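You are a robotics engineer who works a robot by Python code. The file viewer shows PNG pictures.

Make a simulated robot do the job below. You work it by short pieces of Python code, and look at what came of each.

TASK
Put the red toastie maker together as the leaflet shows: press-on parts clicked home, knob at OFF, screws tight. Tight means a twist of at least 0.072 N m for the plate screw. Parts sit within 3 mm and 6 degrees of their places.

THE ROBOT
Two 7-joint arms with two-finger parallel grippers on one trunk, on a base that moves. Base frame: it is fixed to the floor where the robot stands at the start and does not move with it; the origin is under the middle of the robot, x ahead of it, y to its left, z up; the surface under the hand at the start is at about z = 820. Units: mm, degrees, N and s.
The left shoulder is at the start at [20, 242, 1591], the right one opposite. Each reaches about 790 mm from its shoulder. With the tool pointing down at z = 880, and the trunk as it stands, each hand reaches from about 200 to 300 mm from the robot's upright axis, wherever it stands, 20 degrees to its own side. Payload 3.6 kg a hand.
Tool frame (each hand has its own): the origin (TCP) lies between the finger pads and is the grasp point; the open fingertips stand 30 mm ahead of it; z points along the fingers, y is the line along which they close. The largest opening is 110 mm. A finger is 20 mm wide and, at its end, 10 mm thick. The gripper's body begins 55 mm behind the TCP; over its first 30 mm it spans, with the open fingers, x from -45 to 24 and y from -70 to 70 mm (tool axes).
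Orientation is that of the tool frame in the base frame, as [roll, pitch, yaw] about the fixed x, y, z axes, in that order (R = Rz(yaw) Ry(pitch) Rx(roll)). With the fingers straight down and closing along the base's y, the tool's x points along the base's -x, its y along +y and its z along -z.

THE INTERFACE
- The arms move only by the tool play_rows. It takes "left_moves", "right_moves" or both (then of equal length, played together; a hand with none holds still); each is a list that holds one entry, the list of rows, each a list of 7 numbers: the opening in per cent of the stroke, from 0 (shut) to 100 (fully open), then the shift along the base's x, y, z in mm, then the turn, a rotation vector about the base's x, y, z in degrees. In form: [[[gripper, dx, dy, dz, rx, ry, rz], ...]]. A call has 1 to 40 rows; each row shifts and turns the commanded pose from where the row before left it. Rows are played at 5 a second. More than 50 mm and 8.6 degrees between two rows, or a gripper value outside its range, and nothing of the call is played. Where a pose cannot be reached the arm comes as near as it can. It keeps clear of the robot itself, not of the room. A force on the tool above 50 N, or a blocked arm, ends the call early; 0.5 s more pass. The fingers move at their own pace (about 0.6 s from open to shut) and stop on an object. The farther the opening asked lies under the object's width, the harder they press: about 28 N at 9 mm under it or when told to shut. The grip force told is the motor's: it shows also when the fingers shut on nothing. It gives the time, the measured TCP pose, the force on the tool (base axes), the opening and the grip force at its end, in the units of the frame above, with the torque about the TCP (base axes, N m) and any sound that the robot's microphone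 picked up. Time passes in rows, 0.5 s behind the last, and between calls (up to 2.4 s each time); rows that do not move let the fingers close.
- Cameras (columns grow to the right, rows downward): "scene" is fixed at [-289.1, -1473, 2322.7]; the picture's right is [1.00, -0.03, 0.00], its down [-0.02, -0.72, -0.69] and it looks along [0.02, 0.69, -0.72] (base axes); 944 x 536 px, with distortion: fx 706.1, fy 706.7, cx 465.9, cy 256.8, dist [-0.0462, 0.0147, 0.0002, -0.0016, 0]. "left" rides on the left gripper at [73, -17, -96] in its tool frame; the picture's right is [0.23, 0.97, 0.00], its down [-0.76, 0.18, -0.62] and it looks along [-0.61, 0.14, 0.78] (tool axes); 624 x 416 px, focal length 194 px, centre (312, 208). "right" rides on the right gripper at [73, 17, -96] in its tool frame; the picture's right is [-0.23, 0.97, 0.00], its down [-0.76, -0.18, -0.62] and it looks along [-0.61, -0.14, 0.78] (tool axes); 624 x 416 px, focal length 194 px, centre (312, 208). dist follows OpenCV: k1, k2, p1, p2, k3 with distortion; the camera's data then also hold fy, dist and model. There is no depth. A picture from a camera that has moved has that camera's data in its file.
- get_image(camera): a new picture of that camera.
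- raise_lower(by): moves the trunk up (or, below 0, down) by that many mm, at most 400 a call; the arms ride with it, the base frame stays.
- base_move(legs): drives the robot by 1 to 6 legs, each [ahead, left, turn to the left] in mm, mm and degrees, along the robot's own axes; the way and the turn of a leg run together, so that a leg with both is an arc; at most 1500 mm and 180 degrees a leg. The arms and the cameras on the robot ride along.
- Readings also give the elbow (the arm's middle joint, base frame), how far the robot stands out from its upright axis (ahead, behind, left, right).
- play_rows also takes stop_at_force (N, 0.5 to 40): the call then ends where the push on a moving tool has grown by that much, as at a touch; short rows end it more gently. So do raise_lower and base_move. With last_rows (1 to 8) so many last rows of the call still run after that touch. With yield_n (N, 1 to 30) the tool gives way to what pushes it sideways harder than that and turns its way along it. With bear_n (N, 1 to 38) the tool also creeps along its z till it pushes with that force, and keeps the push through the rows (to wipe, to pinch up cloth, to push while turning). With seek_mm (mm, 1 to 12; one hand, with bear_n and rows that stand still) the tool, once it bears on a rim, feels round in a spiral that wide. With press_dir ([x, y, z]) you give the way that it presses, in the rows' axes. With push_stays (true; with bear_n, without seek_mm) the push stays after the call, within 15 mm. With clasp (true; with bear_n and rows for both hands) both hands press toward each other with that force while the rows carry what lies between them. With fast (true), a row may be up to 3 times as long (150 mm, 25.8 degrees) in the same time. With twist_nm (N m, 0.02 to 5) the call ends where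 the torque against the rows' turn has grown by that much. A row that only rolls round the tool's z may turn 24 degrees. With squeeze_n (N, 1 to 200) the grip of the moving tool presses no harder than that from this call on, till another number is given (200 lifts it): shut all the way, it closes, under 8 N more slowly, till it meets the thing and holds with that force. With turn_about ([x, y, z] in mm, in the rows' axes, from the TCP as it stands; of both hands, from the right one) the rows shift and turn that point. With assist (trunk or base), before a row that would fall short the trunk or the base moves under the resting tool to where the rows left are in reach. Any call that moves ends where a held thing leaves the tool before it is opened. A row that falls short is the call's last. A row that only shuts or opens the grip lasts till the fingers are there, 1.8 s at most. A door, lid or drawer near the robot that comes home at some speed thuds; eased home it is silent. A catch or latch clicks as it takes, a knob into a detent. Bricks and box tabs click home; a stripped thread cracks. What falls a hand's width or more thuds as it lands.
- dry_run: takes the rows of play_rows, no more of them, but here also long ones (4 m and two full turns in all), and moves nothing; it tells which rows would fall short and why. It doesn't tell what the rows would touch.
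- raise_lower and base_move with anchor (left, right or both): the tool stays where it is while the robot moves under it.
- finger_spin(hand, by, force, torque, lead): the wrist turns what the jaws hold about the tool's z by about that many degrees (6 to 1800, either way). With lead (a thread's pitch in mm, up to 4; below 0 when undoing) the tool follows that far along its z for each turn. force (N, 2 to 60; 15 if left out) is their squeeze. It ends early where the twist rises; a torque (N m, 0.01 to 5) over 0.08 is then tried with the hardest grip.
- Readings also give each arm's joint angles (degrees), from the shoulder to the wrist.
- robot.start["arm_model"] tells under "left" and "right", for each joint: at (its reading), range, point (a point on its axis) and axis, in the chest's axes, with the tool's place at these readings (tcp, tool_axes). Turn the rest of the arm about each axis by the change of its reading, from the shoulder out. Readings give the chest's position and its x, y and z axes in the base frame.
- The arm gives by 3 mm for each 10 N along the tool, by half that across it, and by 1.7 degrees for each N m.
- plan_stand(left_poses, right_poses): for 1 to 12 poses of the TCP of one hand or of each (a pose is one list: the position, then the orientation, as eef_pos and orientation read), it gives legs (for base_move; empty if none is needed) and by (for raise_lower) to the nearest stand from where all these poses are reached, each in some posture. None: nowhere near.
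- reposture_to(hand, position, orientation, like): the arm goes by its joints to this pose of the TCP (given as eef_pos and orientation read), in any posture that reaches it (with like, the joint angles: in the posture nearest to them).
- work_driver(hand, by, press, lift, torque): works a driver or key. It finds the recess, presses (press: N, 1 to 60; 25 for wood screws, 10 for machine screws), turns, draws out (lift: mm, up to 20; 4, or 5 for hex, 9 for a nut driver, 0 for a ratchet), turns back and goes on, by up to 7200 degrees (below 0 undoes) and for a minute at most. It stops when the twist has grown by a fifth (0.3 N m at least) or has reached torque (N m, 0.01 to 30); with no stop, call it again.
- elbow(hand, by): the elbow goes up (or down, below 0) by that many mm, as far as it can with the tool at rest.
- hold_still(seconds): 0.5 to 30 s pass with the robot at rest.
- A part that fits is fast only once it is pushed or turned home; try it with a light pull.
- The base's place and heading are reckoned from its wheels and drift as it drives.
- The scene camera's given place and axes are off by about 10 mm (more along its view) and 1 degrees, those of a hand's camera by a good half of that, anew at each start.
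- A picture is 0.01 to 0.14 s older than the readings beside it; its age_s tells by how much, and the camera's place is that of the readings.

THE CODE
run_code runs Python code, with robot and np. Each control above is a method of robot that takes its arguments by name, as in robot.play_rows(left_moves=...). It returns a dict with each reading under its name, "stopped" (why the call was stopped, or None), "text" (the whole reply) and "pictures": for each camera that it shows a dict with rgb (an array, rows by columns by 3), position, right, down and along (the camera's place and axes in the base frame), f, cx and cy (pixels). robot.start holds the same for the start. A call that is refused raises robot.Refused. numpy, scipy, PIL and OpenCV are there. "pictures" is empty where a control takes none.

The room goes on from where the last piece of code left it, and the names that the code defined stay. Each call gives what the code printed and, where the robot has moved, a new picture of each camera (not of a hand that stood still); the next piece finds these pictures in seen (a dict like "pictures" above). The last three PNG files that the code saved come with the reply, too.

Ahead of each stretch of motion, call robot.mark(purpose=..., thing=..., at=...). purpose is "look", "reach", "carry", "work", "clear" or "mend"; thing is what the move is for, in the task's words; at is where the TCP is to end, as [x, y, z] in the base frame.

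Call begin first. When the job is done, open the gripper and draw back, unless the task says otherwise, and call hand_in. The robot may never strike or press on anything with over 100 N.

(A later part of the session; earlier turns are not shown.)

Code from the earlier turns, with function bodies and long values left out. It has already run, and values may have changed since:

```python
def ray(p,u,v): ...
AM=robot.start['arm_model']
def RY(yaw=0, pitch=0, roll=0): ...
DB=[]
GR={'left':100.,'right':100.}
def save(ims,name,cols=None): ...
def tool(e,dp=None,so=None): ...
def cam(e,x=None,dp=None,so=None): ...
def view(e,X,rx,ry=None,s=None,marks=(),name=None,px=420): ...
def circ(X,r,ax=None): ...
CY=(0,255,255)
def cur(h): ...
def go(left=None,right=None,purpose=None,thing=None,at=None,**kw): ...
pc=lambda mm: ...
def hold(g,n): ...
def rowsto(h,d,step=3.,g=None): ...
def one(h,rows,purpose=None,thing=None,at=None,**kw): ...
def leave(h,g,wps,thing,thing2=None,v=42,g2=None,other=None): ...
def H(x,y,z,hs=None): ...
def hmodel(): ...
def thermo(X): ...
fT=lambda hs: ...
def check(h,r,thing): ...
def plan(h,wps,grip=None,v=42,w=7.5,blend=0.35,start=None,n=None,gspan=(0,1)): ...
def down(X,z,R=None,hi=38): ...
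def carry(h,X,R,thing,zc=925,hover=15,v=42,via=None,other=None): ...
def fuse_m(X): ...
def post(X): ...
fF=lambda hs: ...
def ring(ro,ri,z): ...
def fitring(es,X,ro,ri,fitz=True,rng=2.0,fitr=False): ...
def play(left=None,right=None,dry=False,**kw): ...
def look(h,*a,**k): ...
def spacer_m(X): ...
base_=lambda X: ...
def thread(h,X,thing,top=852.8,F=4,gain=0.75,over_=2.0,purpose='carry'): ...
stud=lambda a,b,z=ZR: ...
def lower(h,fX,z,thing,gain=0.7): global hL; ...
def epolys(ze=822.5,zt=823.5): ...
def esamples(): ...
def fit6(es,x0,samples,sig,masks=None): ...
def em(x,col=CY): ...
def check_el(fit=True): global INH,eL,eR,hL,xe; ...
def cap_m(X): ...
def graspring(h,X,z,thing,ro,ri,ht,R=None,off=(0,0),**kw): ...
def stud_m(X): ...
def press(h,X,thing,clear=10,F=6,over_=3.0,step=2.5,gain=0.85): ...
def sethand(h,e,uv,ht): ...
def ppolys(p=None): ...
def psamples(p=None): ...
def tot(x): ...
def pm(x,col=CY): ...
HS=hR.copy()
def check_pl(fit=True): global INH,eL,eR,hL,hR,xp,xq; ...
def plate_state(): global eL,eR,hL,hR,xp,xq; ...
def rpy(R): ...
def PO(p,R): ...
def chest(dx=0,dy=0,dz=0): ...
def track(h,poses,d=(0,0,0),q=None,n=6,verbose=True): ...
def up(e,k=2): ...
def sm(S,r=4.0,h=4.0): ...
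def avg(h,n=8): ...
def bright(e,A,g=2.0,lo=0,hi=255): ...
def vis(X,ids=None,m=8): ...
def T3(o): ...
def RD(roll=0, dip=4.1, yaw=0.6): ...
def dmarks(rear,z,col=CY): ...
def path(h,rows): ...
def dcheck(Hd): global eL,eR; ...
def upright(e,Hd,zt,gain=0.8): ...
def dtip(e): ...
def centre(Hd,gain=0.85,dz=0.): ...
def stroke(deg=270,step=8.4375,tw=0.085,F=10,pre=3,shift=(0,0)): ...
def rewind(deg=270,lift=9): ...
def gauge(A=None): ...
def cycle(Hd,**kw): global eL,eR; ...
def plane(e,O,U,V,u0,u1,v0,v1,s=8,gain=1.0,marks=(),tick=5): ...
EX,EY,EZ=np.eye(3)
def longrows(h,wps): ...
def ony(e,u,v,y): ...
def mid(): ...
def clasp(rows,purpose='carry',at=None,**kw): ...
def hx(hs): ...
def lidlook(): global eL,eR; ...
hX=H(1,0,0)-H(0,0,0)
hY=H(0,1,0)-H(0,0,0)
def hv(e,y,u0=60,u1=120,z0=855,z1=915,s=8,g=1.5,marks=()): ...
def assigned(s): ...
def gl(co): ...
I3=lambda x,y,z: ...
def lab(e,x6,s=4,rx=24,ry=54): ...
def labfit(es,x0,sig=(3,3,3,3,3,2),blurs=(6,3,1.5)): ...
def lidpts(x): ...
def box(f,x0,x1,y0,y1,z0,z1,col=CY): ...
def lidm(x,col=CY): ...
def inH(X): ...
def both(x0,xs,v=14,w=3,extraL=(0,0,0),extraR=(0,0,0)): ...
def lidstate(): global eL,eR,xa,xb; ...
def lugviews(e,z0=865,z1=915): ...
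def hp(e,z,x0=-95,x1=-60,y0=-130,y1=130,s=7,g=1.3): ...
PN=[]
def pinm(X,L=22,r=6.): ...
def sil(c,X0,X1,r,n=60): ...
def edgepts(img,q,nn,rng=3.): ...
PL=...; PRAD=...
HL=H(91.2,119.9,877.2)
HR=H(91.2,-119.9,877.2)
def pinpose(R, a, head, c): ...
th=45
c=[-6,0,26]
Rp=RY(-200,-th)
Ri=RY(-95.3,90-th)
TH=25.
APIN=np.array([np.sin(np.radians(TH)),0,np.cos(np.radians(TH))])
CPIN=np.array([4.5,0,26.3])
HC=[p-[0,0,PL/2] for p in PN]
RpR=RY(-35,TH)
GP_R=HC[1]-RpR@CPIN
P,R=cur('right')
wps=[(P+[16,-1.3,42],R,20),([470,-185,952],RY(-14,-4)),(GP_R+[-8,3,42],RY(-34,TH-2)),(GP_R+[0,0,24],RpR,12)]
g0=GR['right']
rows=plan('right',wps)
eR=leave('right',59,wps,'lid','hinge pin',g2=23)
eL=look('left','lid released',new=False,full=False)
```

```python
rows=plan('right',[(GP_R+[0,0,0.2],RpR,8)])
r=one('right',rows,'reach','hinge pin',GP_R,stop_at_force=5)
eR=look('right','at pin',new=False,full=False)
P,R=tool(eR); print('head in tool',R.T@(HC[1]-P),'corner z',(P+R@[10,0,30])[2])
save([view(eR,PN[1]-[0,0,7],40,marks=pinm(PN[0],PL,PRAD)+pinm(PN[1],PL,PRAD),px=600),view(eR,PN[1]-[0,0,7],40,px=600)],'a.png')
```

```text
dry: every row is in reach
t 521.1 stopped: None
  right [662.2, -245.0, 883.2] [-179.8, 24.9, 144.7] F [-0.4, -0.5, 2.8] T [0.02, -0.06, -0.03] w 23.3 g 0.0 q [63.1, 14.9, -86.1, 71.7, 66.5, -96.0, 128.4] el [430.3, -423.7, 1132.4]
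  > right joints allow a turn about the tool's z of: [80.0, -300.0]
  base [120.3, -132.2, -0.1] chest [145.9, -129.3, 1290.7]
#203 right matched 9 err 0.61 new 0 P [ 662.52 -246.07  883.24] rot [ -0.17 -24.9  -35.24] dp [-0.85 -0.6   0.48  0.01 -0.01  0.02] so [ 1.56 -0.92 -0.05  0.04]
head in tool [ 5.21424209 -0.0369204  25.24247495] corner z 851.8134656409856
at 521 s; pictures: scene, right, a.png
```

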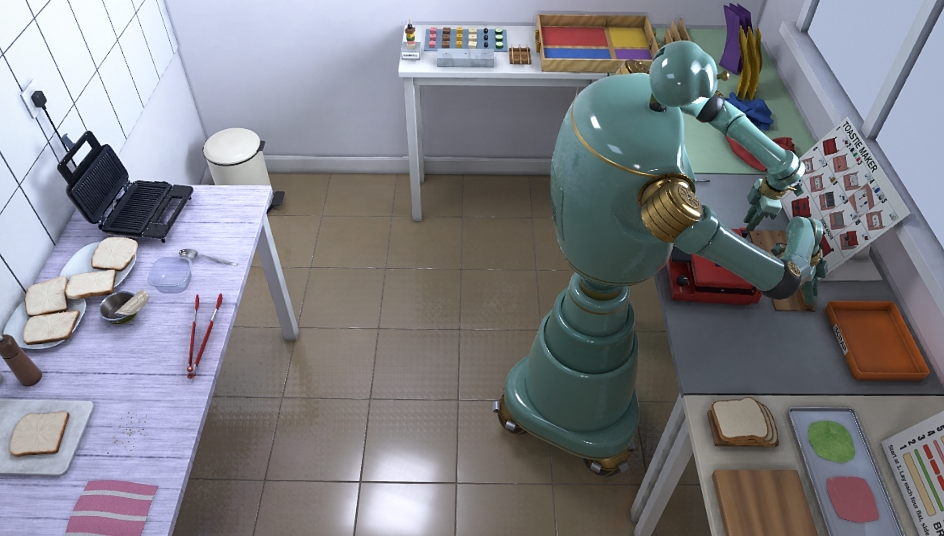

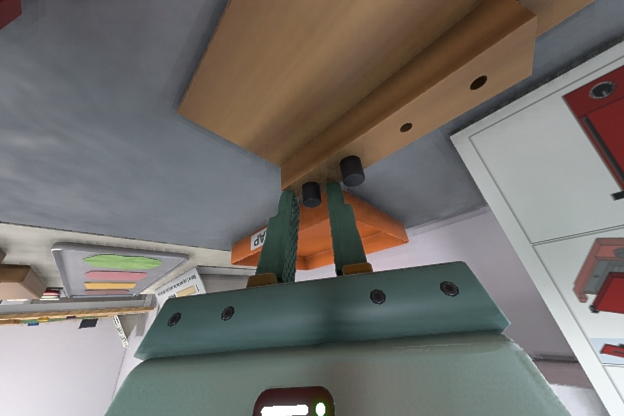

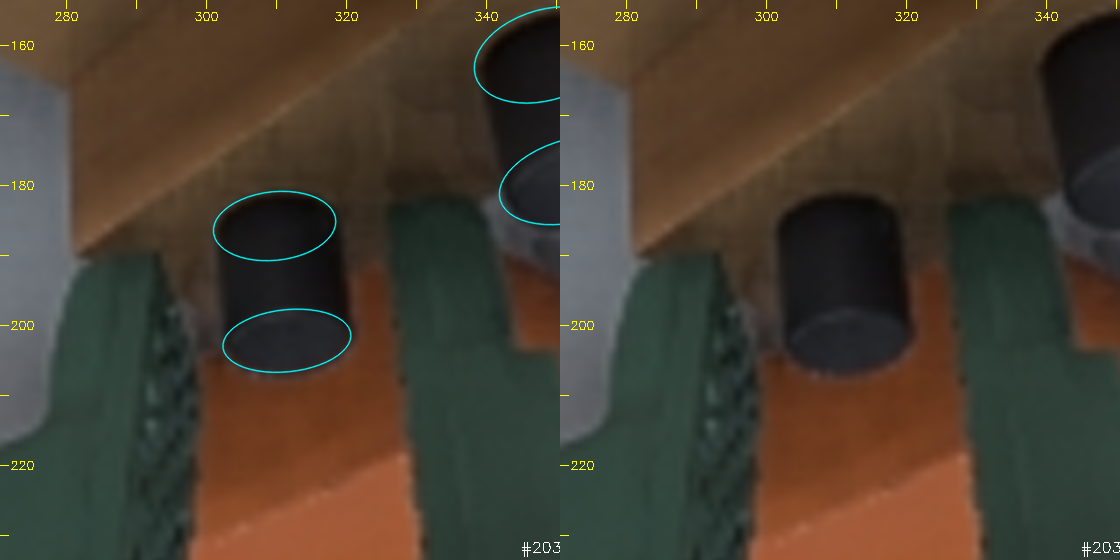

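```python
robot.mark(purpose='reach',thing='hinge pin',at=[662.5,-246.,884.7])
r=play(None,[[GR['right'],0,0,1.5,0,0,0]]+hold(0,3),squeeze_n=200)
eR=look('right','pin gripped',new=False,full=False)
P,R=tool(eR); print('head in tool',R.T@(HC[1]-P),'corner z',(P+R@[10,0,30])[2], R.T@[0,0,-1])
save([view(eR,PN[1]-[0,0,7],40,marks=pinm(PN[0],PL,PRAD)+pinm(PN[1],PL,PRAD),px=600),view(eR,PN[1]-[0,0,7],40,px=600)],'a.png')
```

```text
t 522.4 stopped: None
  right [662.0, -244.5, 883.7] [-179.9, 24.9, 144.7] F [-0.1, 0.8, 0.0] T [-0.01, 0.01, -0.02] w 12.6 g 28.6 q [63.1, 15.0, -86.1, 72.0, 66.5, -96.1, 128.5] el [430.3, -423.7, 1132.4]
  > left_mean force: [-0.26, 0.29, 0.04]
  > right_mean force: [-0.04, 0.21, -0.41]
  > right joints allow a turn about the tool's z of: [80.0, -300.0]
  base [120.3, -132.2, -0.1] chest [145.6, -129.1, 1290.8]
#204 right matched 13 err 0.91 new 0 P [ 662.75 -245.74  883.47] rot [ -0.11 -24.87 -35.18] dp [-0.55 -0.26  0.3   0.01 -0.    0.  ] so [ 1.56 -0.92 -0.05  0.04]
head in tool [ 5.29306063 -0.48049182 25.45996691] corner z 852.0443699181824 [0.42058105 0.001734   0.90725331]
at 522 s; pictures: scene, right, a.png
```

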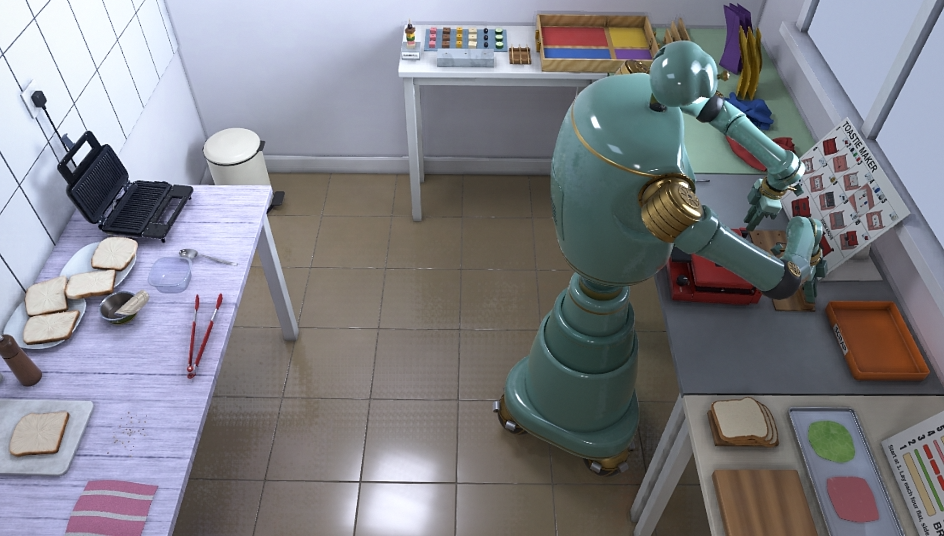

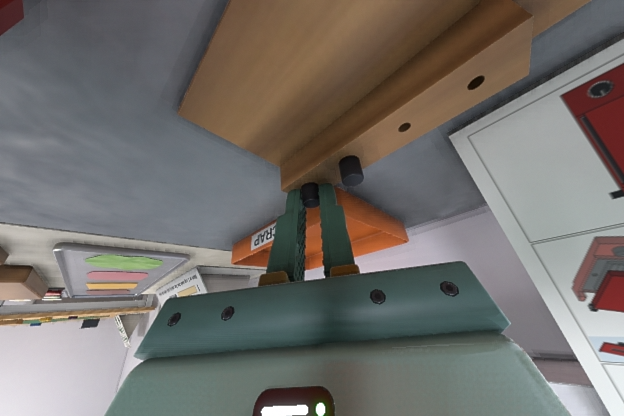

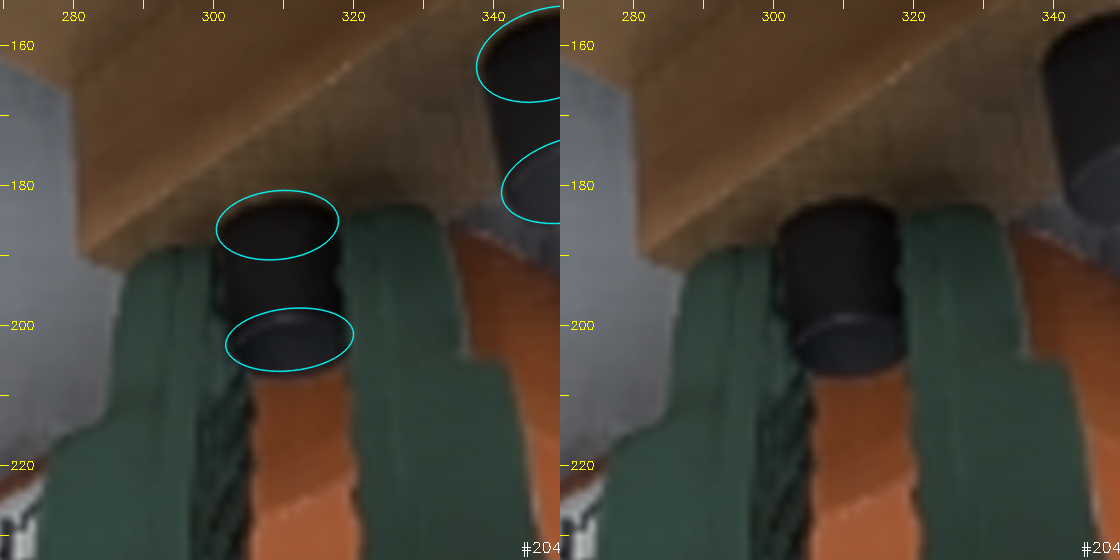

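```python
GR['right']=0.
P,R=cur('right'); CP={'right':np.array([5.2,0,25.0])}
RI={'right':RY(-90+HS[2],-(90-TH)),'left':RY(90+HS[2],-(90-TH))}; DIN={'right':hY.copy(),'left':-hY}; HOLE={'right':HR,'left':HL}
print(RI['right']@APIN, RI['left']@APIN)
pre=HR-hY*46-RI['right']@CP['right']
wR=[(P+[0,0,40],R,11),([610,-305,932],RY(-62,-18)),(pre-hY*14+[6,0,8],RY(-93,-62)),(pre,RI['right'],8)]
RpL=RY(-33,TH); GP_L=HC[0]-RpL@CPIN+[0,0,0.6]
Pl,Rl=cur('left')
wL=[([590,-85,955],RY(-120,8)),(GP_L+[-10,8,44],RY(-38,TH-2)),(GP_L+[0,0,24],RpL,10)]
n=max(len(plan('right',wR)),len(plan('left',wL))); print(n)
rr=plan('right',wR,n=n); rl=plan('left',wL,n=n,grip=pc(23))
for (p,Rr),(p2,R2) in zip(path('right',rr),path('left',rl)): print(p.round(),(p+Rr@(CP['right']+37*APIN)).round(),'|',p2.round(),(p2+R2@[0,0,30]).round(),'cams',np.linalg.norm(p+Rr@[73,17,-96]-p2-R2@[0,0,-70]).round())
r=play(rl,rr,dry=True)
```

```text
[0.09218866 0.99574156 0.        ] [-0.09218866 -0.99574156  0.        ]
24
[ 663. -246.  888.] [ 667. -249.  826.] | [552. -31. 941.] [547. -31. 911.] cams 155.0
[ 663. -246.  898.] [ 667. -249.  836.] | [556. -37. 942.] [551. -38. 913.] cams 147.0
[ 663. -246.  907.] [ 667. -249.  845.] | [561. -44. 944.] [556. -45. 914.] cams 139.0
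[ 662. -246.  916.] [ 667. -250.  854.] | [565. -50. 946.] [561. -52. 916.] cams 132.0
[ 659. -250.  922.] [ 663. -252.  860.] | [570. -56. 947.] [566. -58. 918.] cams 128.0
[ 654. -255.  925.] [ 654. -253.  863.] | [574. -63. 949.] [571. -65. 920.] cams 126.0
[ 648. -263.  926.] [ 644. -256.  864.] | [579. -69. 951.] [576. -72. 921.] cams 128.0
[ 641. -270.  927.] [ 633. -259.  866.] | [583. -76. 953.] [581. -79. 923.] cams 132.0
[ 634. -278.  928.] [ 624. -262.  869.] | [588. -83. 953.] [586. -86. 924.] cams 137.0
[ 627. -285.  929.] [ 614. -264.  872.] | [593. -91. 953.] [591. -95. 923.] cams 143.0
[ 621. -293.  930.] [ 605. -267.  876.] | [ 598. -101.  951.] [ 597. -106.  922.] cams 150.0
[ 613. -300.  930.] [ 596. -269.  879.] | [ 604. -111.  949.] [ 604. -117.  920.] cams 157.0
[ 604. -305.  928.] [ 587. -270.  881.] | [ 610. -121.  947.] [ 610. -128.  917.] cams 163.0
[ 594. -310.  925.] [ 579. -269.  881.] | [ 615. -131.  944.] [ 617. -139.  915.] cams 170.0
[ 584. -313.  920.] [ 570. -268.  880.] | [ 621. -142.  942.] [ 623. -149.  913.] cams 177.0
[ 573. -317.  915.] [ 561. -267.  880.] | [ 626. -152.  940.] [ 630. -160.  911.] cams 184.0
[ 562. -321.  910.] [ 553. -267.  880.] | [ 632. -162.  937.] [ 637. -170.  909.] cams 191.0
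[ 551. -324.  905.] [ 544. -267.  880.] | [ 637. -172.  935.] [ 643. -180.  907.] cams 199.0
[ 540. -328.  900.] [ 537. -269.  881.] | [ 643. -183.  933.] [ 650. -191.  905.] cams 207.0
[ 529. -331.  895.] [ 529. -271.  881.] | [ 648. -193.  930.] [ 657. -201.  903.] cams 215.0
[ 521. -332.  891.] [ 524. -271.  882.] | [ 653. -201.  926.] [ 663. -209.  899.] cams 222.0
[ 517. -328.  887.] [ 521. -266.  880.] | [ 658. -206.  919.] [ 668. -213.  892.] cams 220.0
[ 515. -322.  884.] [ 521. -261.  878.] | [ 662. -209.  911.] [ 672. -216.  884.] cams 217.0
[ 515. -320.  883.] [ 520. -259.  877.] | [ 663. -210.  908.] [ 674. -217.  881.] cams 216.0
dry: every row is in reach
at 522 s; pictures: scene
```

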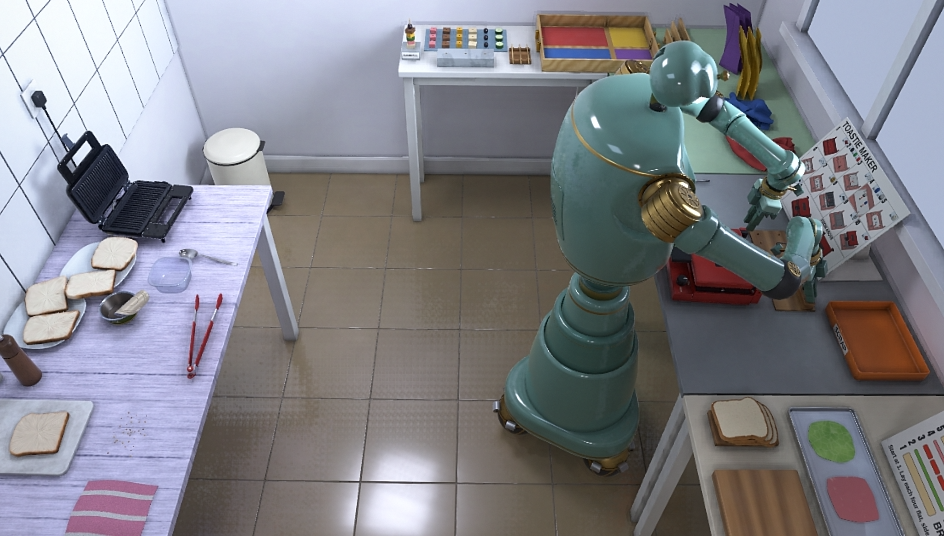

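```python
wR=[(P+[0,0,42],R,10),([610,-305,932],RY(-62,-18)),(pre-hY*14+[6,0,8],RY(-93,-62)),(pre,RI['right'],5)]
rr=plan('right',wR,n=27); rl=hold(GR['left'],5)+plan('left',wL,n=22,grip=pc(23))
print([int(np.linalg.norm(p+Rr@[73,17,-96]-p2-R2@[0,0,-70])) for (p,Rr),(p2,R2) in zip(path('right',rr),path('left',rl))], max(np.linalg.norm(a[4:]) for a in rl))
r=go(rl,rr,'carry','hinge pin',pre)
eR=look('right','pin before right ear'); eL=look('left','before left pin')
save([view(eL,PN[0]-[0,0,7],40,marks=pinm(PN[0],PL,PRAD),px=600),view(eR,HR-hY*15,40,marks=[(circ(HR,2.9,np.array([hX,EZ])),CY)],px=600)],'a.png')
```

```text
[157, 154, 151, 149, 148, 147, 146, 149, 153, 158, 165, 172, 179, 185, 192, 198, 204, 210, 217, 223, 230, 236, 232, 223, 218, 216, 215] 7.965567938819304
dry: every row is in reach
t 528.9 stopped: None
  left [663.1, -210.6, 911.1] [179.8, 24.8, 146.9] F [0.6, -1.0, -0.2] T [0.02, 0.0, -0.01] w 22.2 g 0.1 q [63.5, -2.6, -81.1, 58.4, 65.4, -71.6, 51.9] el [435.7, 67.6, 1136.3]
  right [515.2, -319.8, 883.2] [-179.9, -64.9, 84.8] F [0.4, -0.6, 0.7] T [0.0, -0.01, 0.02] w 12.6 g 28.2 q [20.5, 46.8, -43.1, 85.2, 137.7, -64.8, 101.3] el [251.3, -585.3, 1076.4]
  > left joints allow a turn about the tool's z of: [230.0, -140.0]
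  > right joints allow a turn about the tool's z of: [90.0, -300.0]
  base [120.3, -132.2, -0.1] chest [145.5, -129.4, 1290.9]
#205 right matched 31 err 0.51 new 4 P [ 516.45 -320.63  883.95] rot [  0.02  64.79 -94.93] dp [ 0.24 -0.06  0.89 -0.02 -0.03  0.05] so [ 1.53 -0.95 -0.04  0.05]
#206 left matched 46 err 0.65 new 7 P [ 664.12 -210.96  910.1 ] rot [  0.23 -24.9  -33.17] dp [-1.07 -0.3  -0.57 -0.1  -0.06 -0.07] so [ 1.56 -0.96 -0.05  0.05]
at 529 s; pictures: scene, right, left, a.png
```

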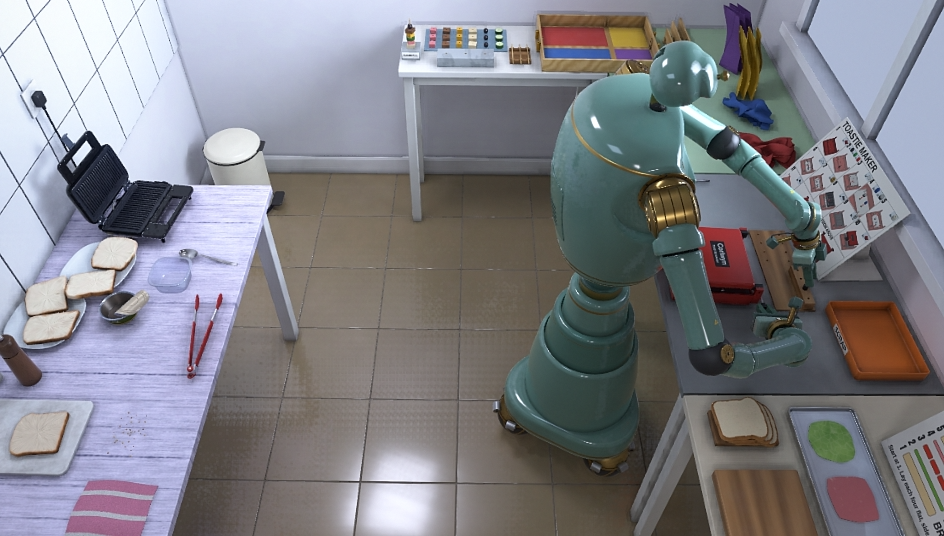

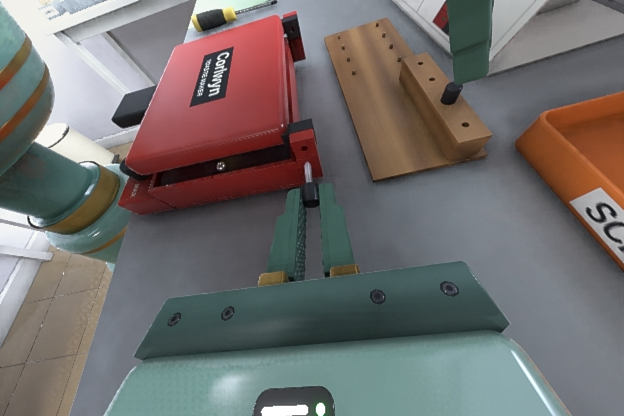

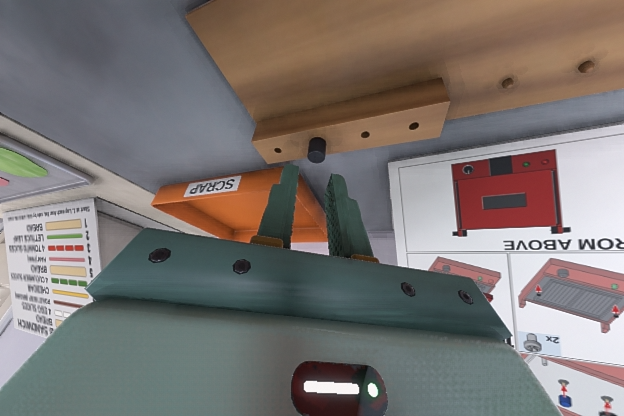

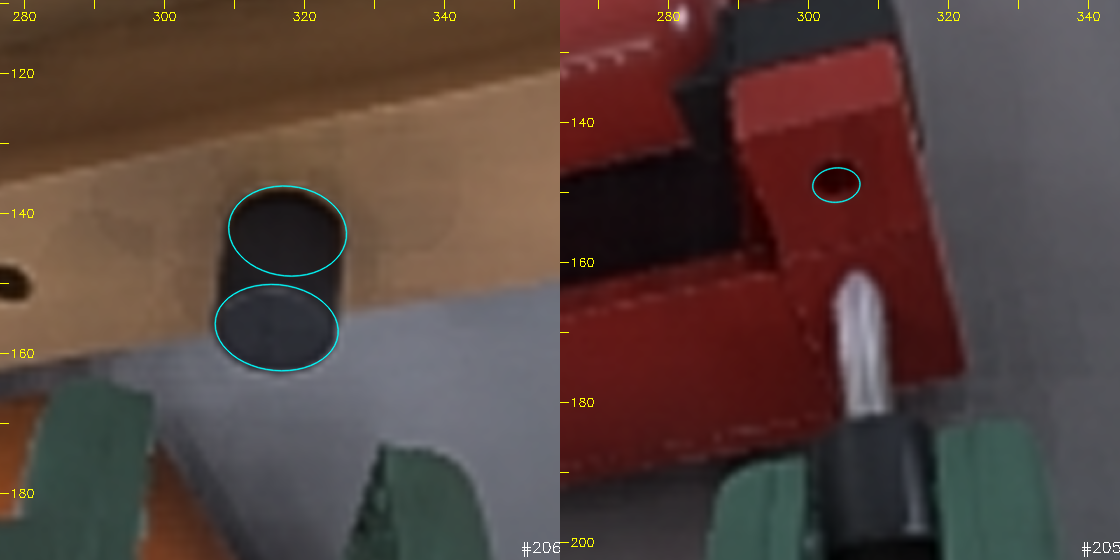

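```python
bR=bright(eR,avg('right',8),1.5)
P,R=tool(eR)
def pinmarks(e,c,Ls=24.,rs=2.75,rt=1.3,Lt=4.):
    P,R=tool(e); a=R@APIN; ax=np.array([R[:,1],np.cross(a,R[:,1])]); X=P+R@c
    return [(circ(X-a*7.15,6.65,ax),CY),(circ(X+a*7.15,6.65,ax),CY),(circ(X+a*(7.15+Ls-Lt),rs,ax),(255,255,0)),(circ(X+a*(7.15+Ls),rt,ax),(0,255,0))]
Xm=P+R@(CP['right']+APIN*20)
save([view(bR,Xm,32,px=760),view(bR,Xm,32,px=760,marks=pinmarks(eR,CP['right'])+[(circ(HR,2.9,np.array([hX,EZ])),CY)])],'a.png')
save([plane(bR,H(0,-119.9,0),hX,EZ,70,112,852,896,16,1.0,marks=[(91.2,877.2,2.9)],tick=2.5),plane(bR,H(0,0,886.5),hX,hY,70,112,-130,-86,16,1.0,tick=2.5)],'b.png')
```

```text
at 529 s; pictures: a.png, b.png
```

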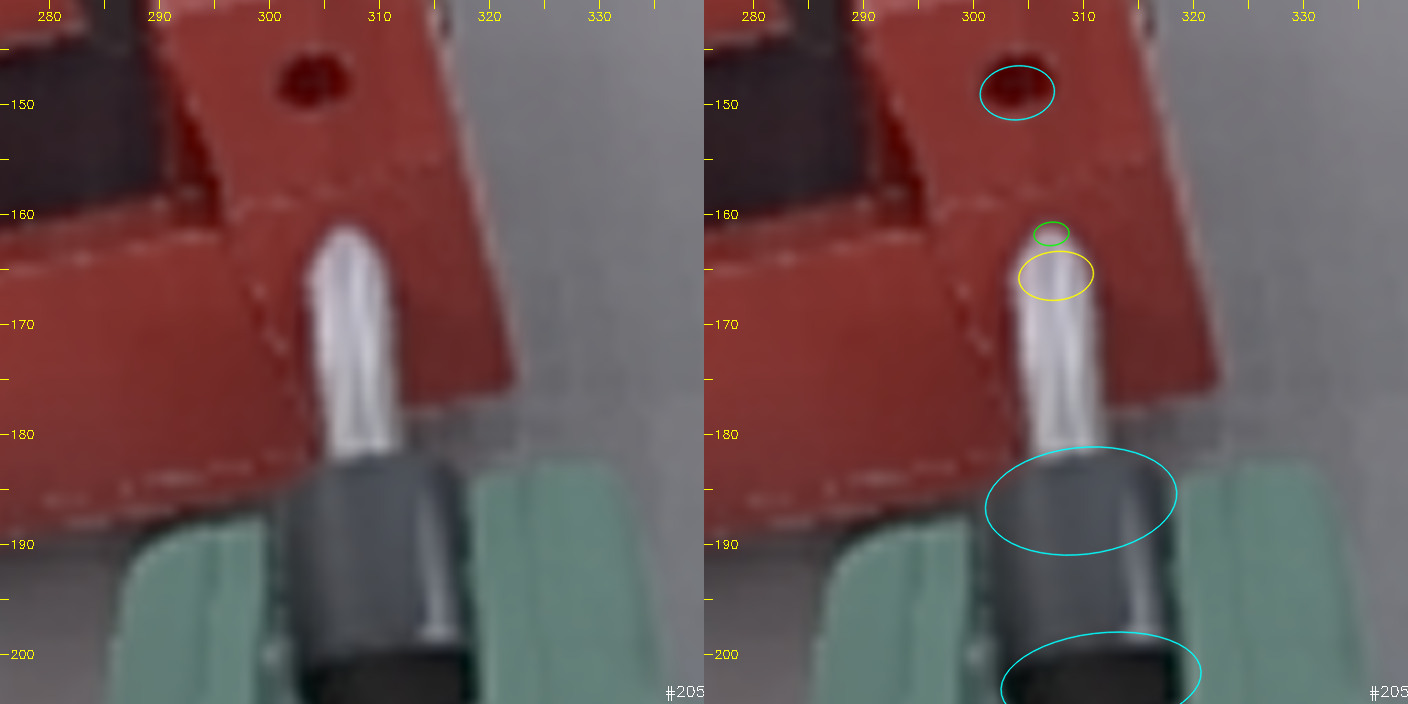

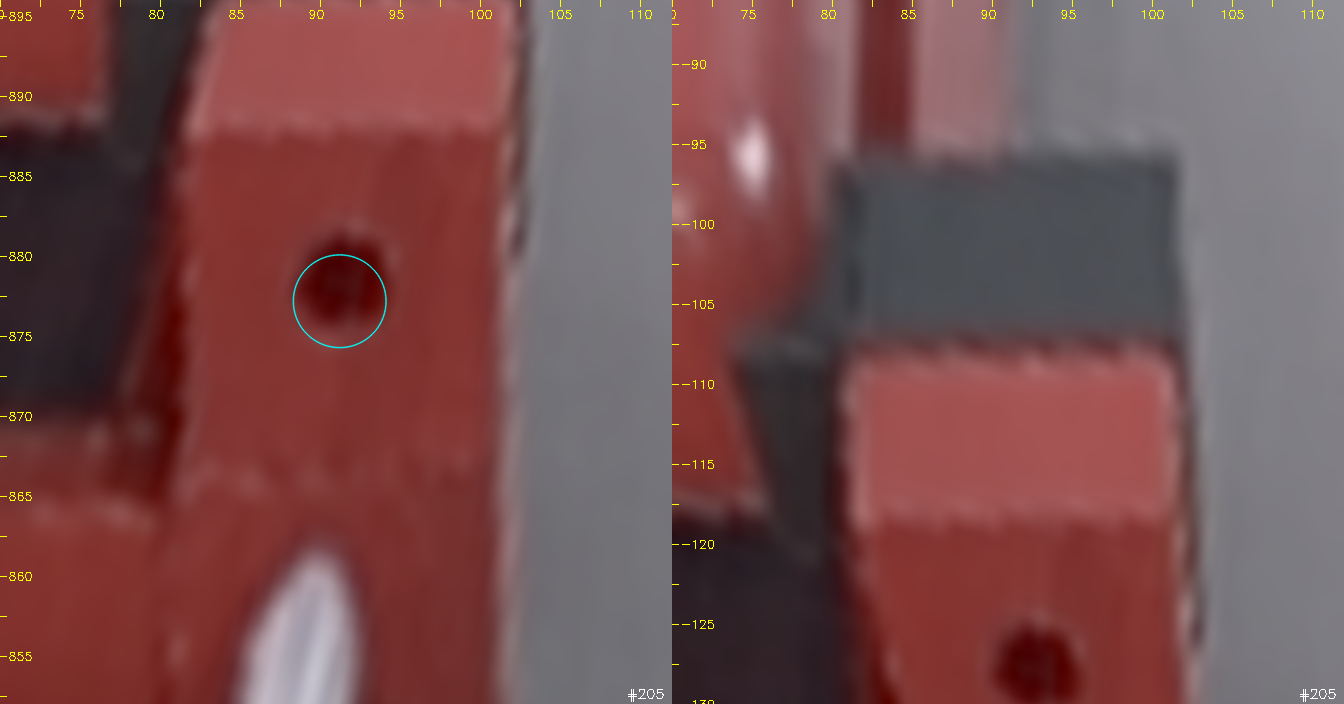

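```python
LS=23.6
CP['right']=np.array([4.75,-0.1,24.8])
def tip(h,e=None):
    P,R=tool(e) if e is not None else cur(h); return P+R@(CP[h]+APIN*(7.15+LS))
def holeray(e,u,v,yh):
    c=cam(e); d=ray(c,u,v); s=((H(0,yh,0)-c['position'])@hY)/(d@hY); return c['position']+s*d
hr=holeray(eR,304.1,147.9,-119.4); print(inH(hr), inH(tip('right')))
tg=hr-hY*3.0-RI['right']@(CP['right']+APIN*(7.15+LS))
rr=plan('right',[(tg,RI['right'],4)],n=5); rl=plan('left',[(GP_L+[0,0,0.3],RpL,8)],n=5)
r=go(rl,rr,'reach','hinge pin',GP_L,stop_at_force=4)
eR=look('right','pin at right ear',new=False,full=False); eL=look('left','at left pin',new=False,full=False)
P,R=tool(eL); print('head in tool',R.T@(HC[0]-P),'corner z',(P+R@[10,0,30])[2]); print(inH(tip('right')))
bR=bright(eR,avg('right',8),1.5)
save([view(eL,PN[0]-[0,0,7],32,marks=pinm(PN[0],PL,PRAD),px=700),view(bR,HR-hY*8,32,marks=pinmarks(eR,CP['right'],LS)[2:]+[(circ(hr,2.9,np.array([hX,EZ])),CY)],px=700)],'a.png')
```

```text
[  91.50342699 -119.4         877.89526428] [  92.74748855 -135.74252877  877.59740831]
dry: every row is in reach
t 530.5 stopped: None
  left [662.1, -211.3, 883.4] [179.8, 24.8, 146.9] F [-0.7, 0.0, 0.1] T [-0.02, 0.01, 0.02] w 22.2 g 0.1 q [61.4, -4.3, -81.8, 53.6, 63.0, -67.1, 49.0] el [425.4, 58.8, 1126.2]
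  right [513.3, -305.9, 882.3] [-179.8, -64.8, 84.3] F [-0.6, 0.2, -0.1] T [-0.03, 0.04, -0.01] w 12.6 g 27.9 q [20.4, 45.9, -43.9, 86.7, 135.3, -62.1, 102.3] el [250.6, -582.6, 1074.9]
  > left joints allow a turn about the tool's z of: [220.0, -140.0]
  > right joints allow a turn about the tool's z of: [90.0, -300.0]
  base [120.3, -132.2, -0.1] chest [145.4, -129.5, 1290.9]
#207 right matched 25 err 0.52 new 0 P [ 515.23 -306.67  883.15] rot [ -0.08  64.79 -95.47] dp [ 0.56 -0.39  0.79 -0.02 -0.04 -0.01] so [ 1.56 -0.96 -0.05  0.05]
#208 left matched 34 err 0.72 new 0 P [ 663.12 -211.39  883.82] rot [  0.21 -24.88 -33.09] dp [-0.64  0.54  0.01 -0.03 -0.03 -0.02] so [ 1.56 -0.96 -0.05  0.05]
head in tool [ 5.06249358  0.99362648 26.20529729] corner z 852.3978290133907
[  90.63619024 -121.94361475  876.77666516]
at 531 s; pictures: scene, right, left, a.png
```

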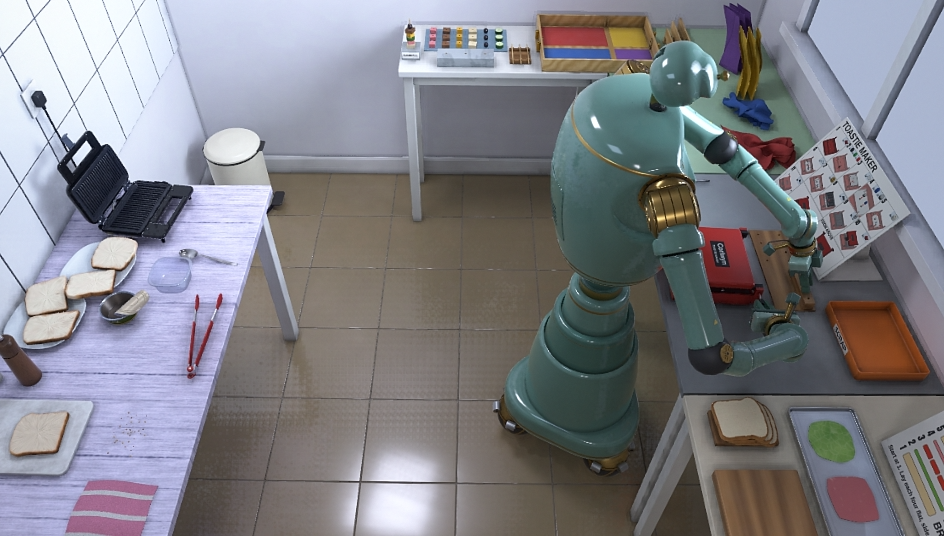

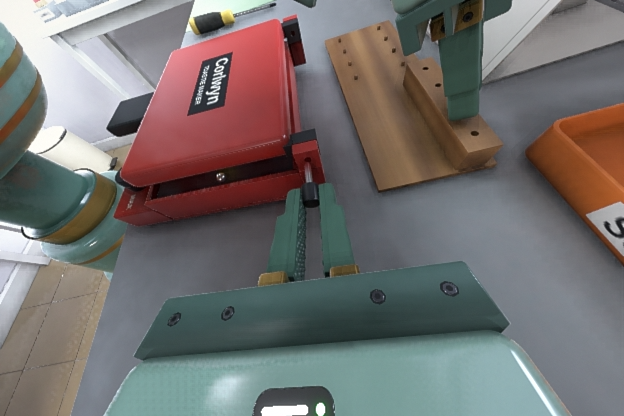

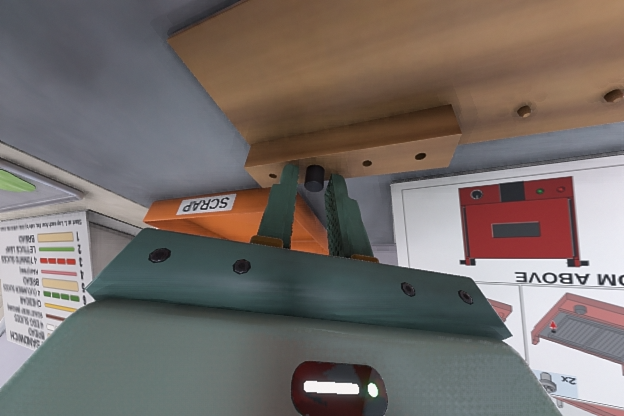

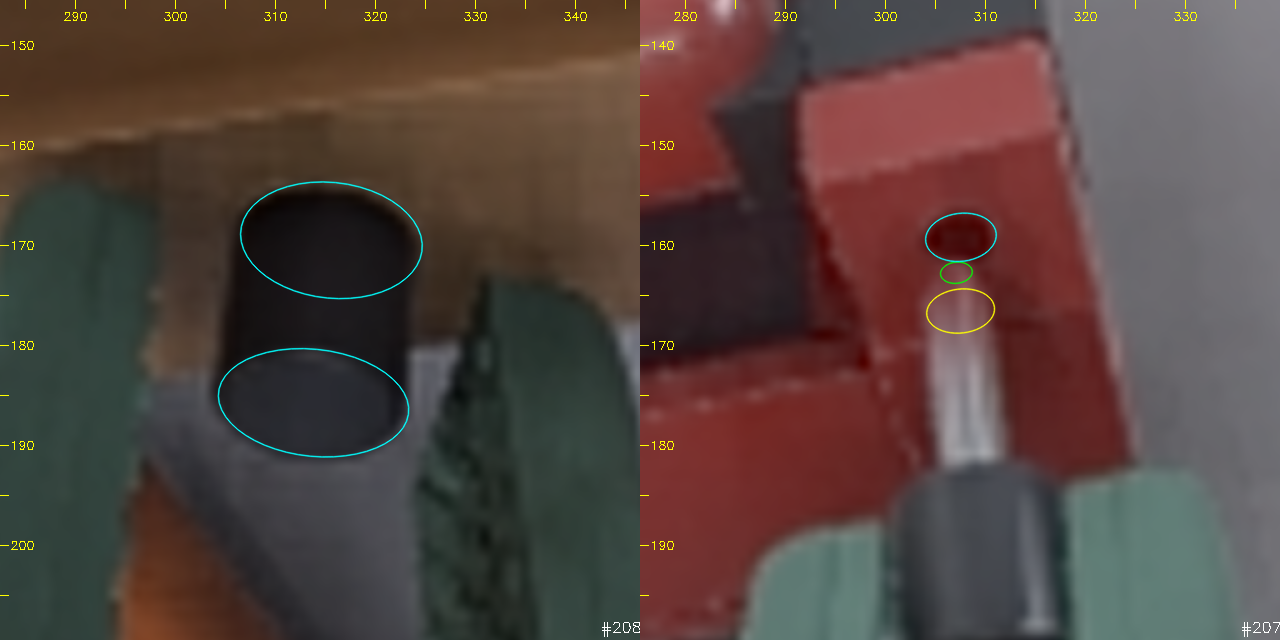

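```python
P,R=tool(eL); dl=R[:,1]*0.6
dr=hX*0.75+EZ*1.05+hY*0.8
robot.mark(purpose='reach',thing='hinge pin',at=[float(round(a,1)) for a in P+dl])
r=play([[GR['left'],*map(float,dl),0,0,0]]+hold(0,3),[[0,*map(float,dr/2),0,0,0]]*2+hold(0,2),squeeze_n=200)
GR['left']=0.
eR=look('right','pin at right ear',new=False,full=False); eL=look('left','left pin gripped',new=False,full=False)
P,R=tool(eL); print('head in tool',R.T@(HC[0]-P),'corner z',(P+R@[10,0,30])[2],R.T@[0,0,-1]); print(inH(tip('right')))
bR=bright(eR,avg('right',8),1.5)
save([view(eL,PN[0]-[0,0,7],32,marks=pinm(PN[0],PL,PRAD),px=700),view(bR,HR-hY*8,32,marks=pinmarks(eR,CP['right'],LS)[2:]+[(circ(hr,2.9,np.array([hX,EZ])),CY)],px=700)],'a.png')
```

```text
t 531.6 stopped: None
  left [662.4, -209.2, 883.9] [-179.8, 25.2, 147.1] F [-1.5, -0.1, 0.1] T [0.01, 0.01, -0.01] w 13.0 g 27.3 q [61.3, -3.8, -81.6, 54.1, 63.1, -66.7, 48.8] el [429.1, 64.9, 1126.2]
  right [515.5, -305.3, 884.0] [-179.8, -64.9, 84.4] F [-0.4, -0.4, -1.3] T [0.02, 0.02, 0.01] w 12.6 g 28.0 q [20.5, 45.8, -43.9, 86.8, 135.2, -62.0, 102.5] el [254.3, -581.6, 1074.5]
  > left_mean force: [-0.25, 0.09, -0.01]
  > right_mean force: [-0.43, 0.29, -0.17]
  > left joints allow a turn about the tool's z of: [220.0, -140.0]
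  > right joints allow a turn about the tool's z of: [90.0, -300.0]
  base [120.3, -132.2, -0.1] chest [145.5, -129.4, 1290.8]
#209 right matched 27 err 0.56 new 0 P [ 515.68 -305.49  884.03] rot [ -0.05  64.82 -95.44] dp [-0.16 -0.08  0.12 -0.01 -0.    0.01] so [ 1.56 -0.96 -0.05  0.05]
#210 left matched 36 err 0.74 new 0 P [ 663.18 -210.24  884.45] rot [ -0.2  -25.16 -32.93] dp [-0.55 -0.29 -0.02 -0.04 -0.02 -0.05] so [ 1.56 -0.96 -0.05  0.05]
head in tool [ 4.92906461  0.16853597 26.99054137] corner z 853.041816096839 [0.42514279 0.00318399 0.90512069]
[  90.96794996 -120.73176614  877.68096753]
at 532 s; pictures: scene, left, a.png
```

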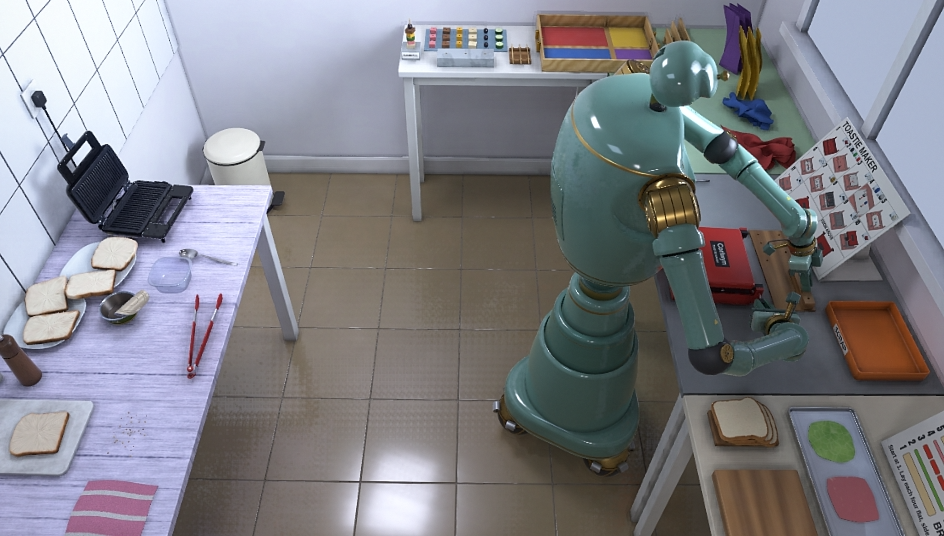

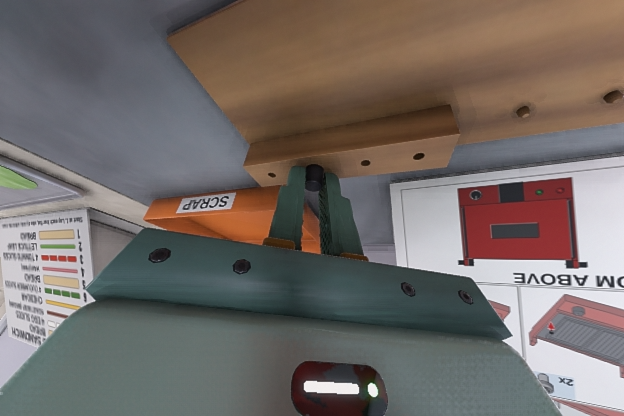

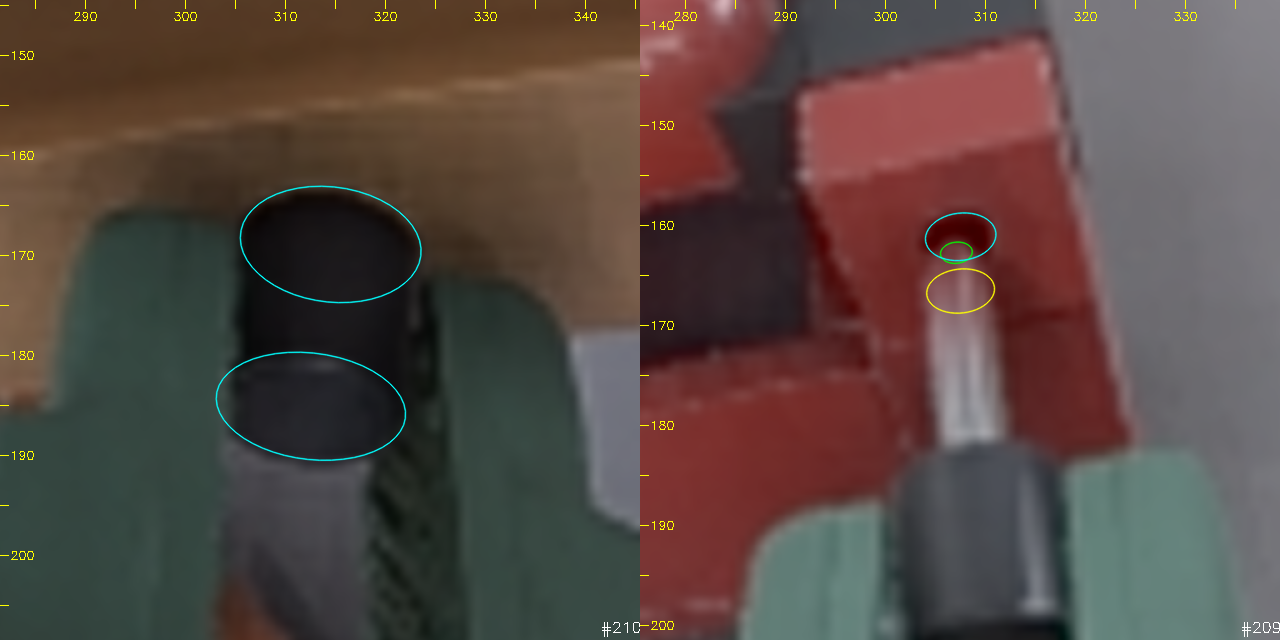

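```python
P,R=cur('right')
rows=rowsto('right',hY*3+hX*0.45+EZ*0.15,1.5)+rowsto('right',hY*14,2.0)
r=one('right',rows,'work','hinge pin',P+hY*17,stop_at_force=2.8)
eR=look('right','right pin started',new=False,full=False); print(inH(tip('right')))
bR=bright(eR,avg('right',8),1.5)
save([view(bR,HR-hY*2,36,px=720),view(bR,HR-hY*2,36,marks=pinmarks(eR,CP['right'],LS)+[(circ(hr,2.9,np.array([hX,EZ])),CY)],px=720)],'a.png')
```

```text
dry: every row is in reach
t 533.6 stopped: stopped in row 7 (right hand): the force on the tool changed by as much as was asked; the commanded pose now lies on the row's line, as far along as the tool got
  right [514.9, -298.4, 883.7] [-179.7, -64.9, 83.9] F [1.7, 0.7, 0.1] T [-0.03, -0.01, -0.06] w 12.6 g 27.6 q [20.6, 45.3, -44.4, 87.4, 134.1, -60.8, 103.1] el [249.2, -579.6, 1074.0]
  > right joints allow a turn about the tool's z of: [90.0, -300.0]
  > stopped in row 7 (right hand): the force on the tool changed by as much as was asked; the commanded pose now lies on the row's line, as far along as the tool got
  base [120.3, -132.2, -0.1] chest [145.7, -129.5, 1290.8]
#211 right matched 28 err 0.68 new 0 P [ 516.2  -298.08  884.52] rot [ -0.14  64.92 -95.83] dp [ 0.05  0.39  0.55 -0.02 -0.02  0.02] so [ 1.56 -0.96 -0.05  0.05]
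[  91.10392176 -113.29224652  878.2734474 ]
at 534 s; pictures: scene, right, a.png
```

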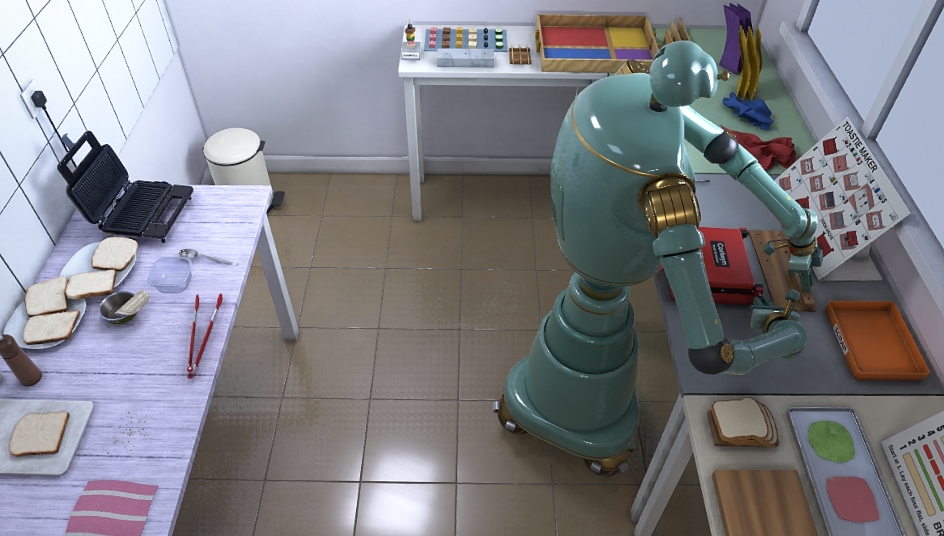

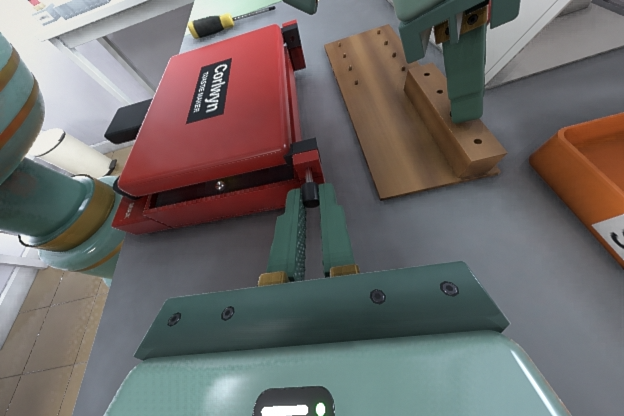

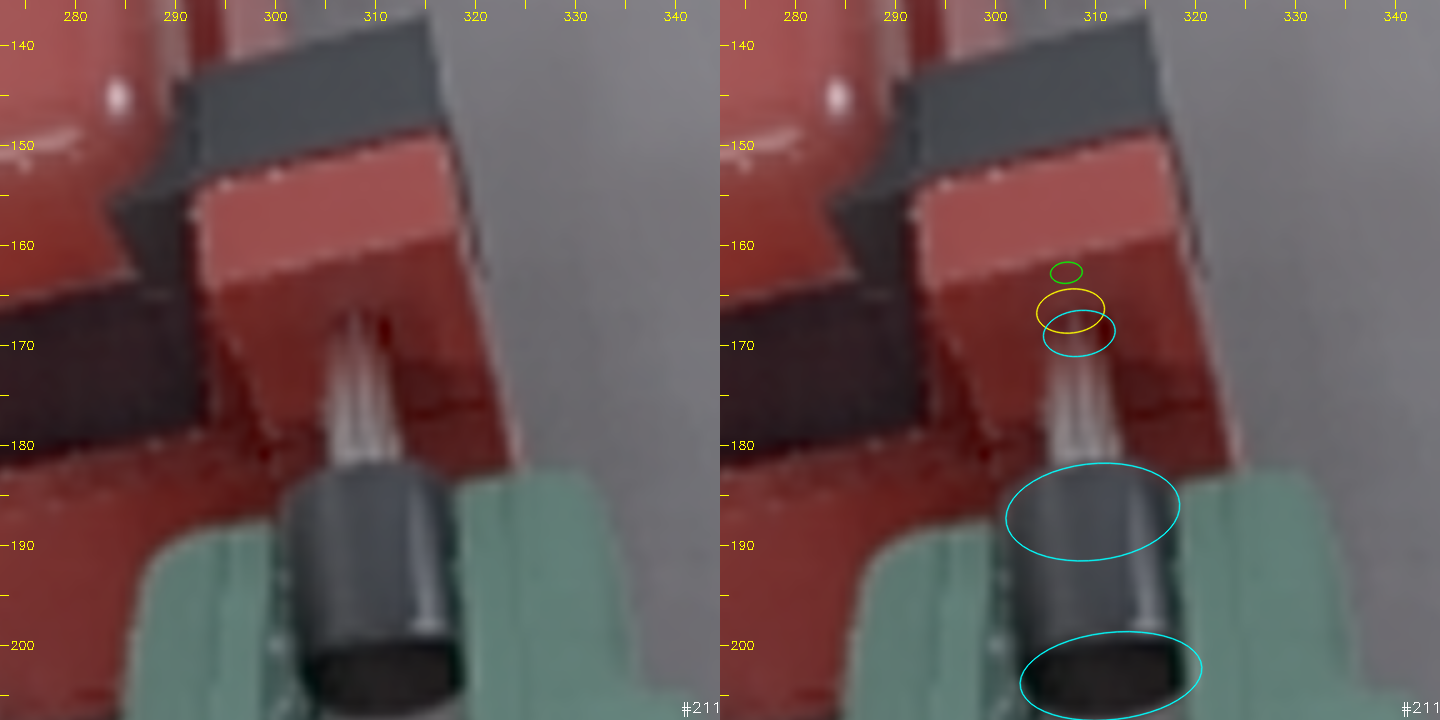

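```python
CP['left']=np.array([4.6,0,26.7]); HL=H(91.3,119.9,877.6)
P,R=cur('left')
preL=HL+hY*11-RI['left']@(CP['left']+APIN*(7.15+LS))
wL=[(P+[0,0,40],R,11),([640,-70,948],RY(10,-2)),([585,66,915],RY(66,-48)),(preL+hY*13+[3,0,4],RY(83.5,-63.5)),(preL,RI['left'],6)]
rl=plan('left',wL)
for p,Rr in path('left',rl): print(p.round(),inH(p+Rr@(CP['left']+31*APIN)).round())
r=play(rl,None,dry=True)
q=track('left',[w[:2] for w in wL])
```

```text
[ 663. -210.  890.] [235. -71. 833.]
[ 663. -210.  901.] [235. -71. 844.]
[ 663. -210.  911.] [235. -71. 854.]
[ 662. -206.  921.] [234. -66. 863.]
[ 660. -193.  927.] [228. -53. 869.]
[ 657. -174.  931.] [219. -34. 873.]
[ 654. -153.  934.] [210. -13. 877.]
[ 650. -133.  937.] [201.   6. 880.]
[ 647. -112.  941.] [192.  26. 885.]
[644. -92. 944.] [183.  45. 889.]
[639. -74. 945.] [174.  61. 891.]
[635. -57. 944.] [165.  72. 892.]
[629. -43. 941.] [156.  81. 891.]
[623. -29. 938.] [148.  89. 890.]
[618. -15. 935.] [140.  97. 890.]
[612.  -1. 931.] [133. 106. 890.]
[606.  13. 928.] [127. 115. 890.]
[601.  27. 924.] [121. 124. 890.]
[595.  41. 921.] [116. 133. 890.]
[589.  55. 917.] [112. 142. 891.]
[582.  64. 912.] [107. 148. 890.]
[573.  67. 905.] [102. 147. 887.]
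[563.  69. 896.] [ 97. 145. 883.]
[555.  68. 890.] [ 95. 143. 881.]
[552.  64. 887.] [ 92. 138. 879.]
[550.  59. 885.] [ 92. 133. 878.]
[550.  57. 885.] [ 91. 131. 878.]
dry: every row is in reach
[ 663. -210.  924.] [ 64.  -2. -80.  61.  66. -74.  53.] err 0.0 el [ 438.   73. 1140.] wr [ 596. -166. 1096.]
[640 -70 948] [  69.   11.  -76.   66.  100. -107.   97.] err 0.0 el [ 451.  143. 1164.] wr [ 647.  -69. 1138.]
[585  66 915] [  53.   36.  -61.   62.  139. -100.  109.] err 0.0 el [ 376.  274. 1123.] wr [ 642.  195. 1042.]
[554.  70. 889.] [ 36.  41. -52.  68. 146. -84. 101.] err 0.0 el [ 314.  300. 1088.] wr [573. 239. 974.]
[550.  57. 885.] [ 34.  40. -51.  69. 146. -81. 100.] err 0.0 el [ 309.  297. 1081.] wr [565. 228. 965.]
at 534 s; pictures: scene
```

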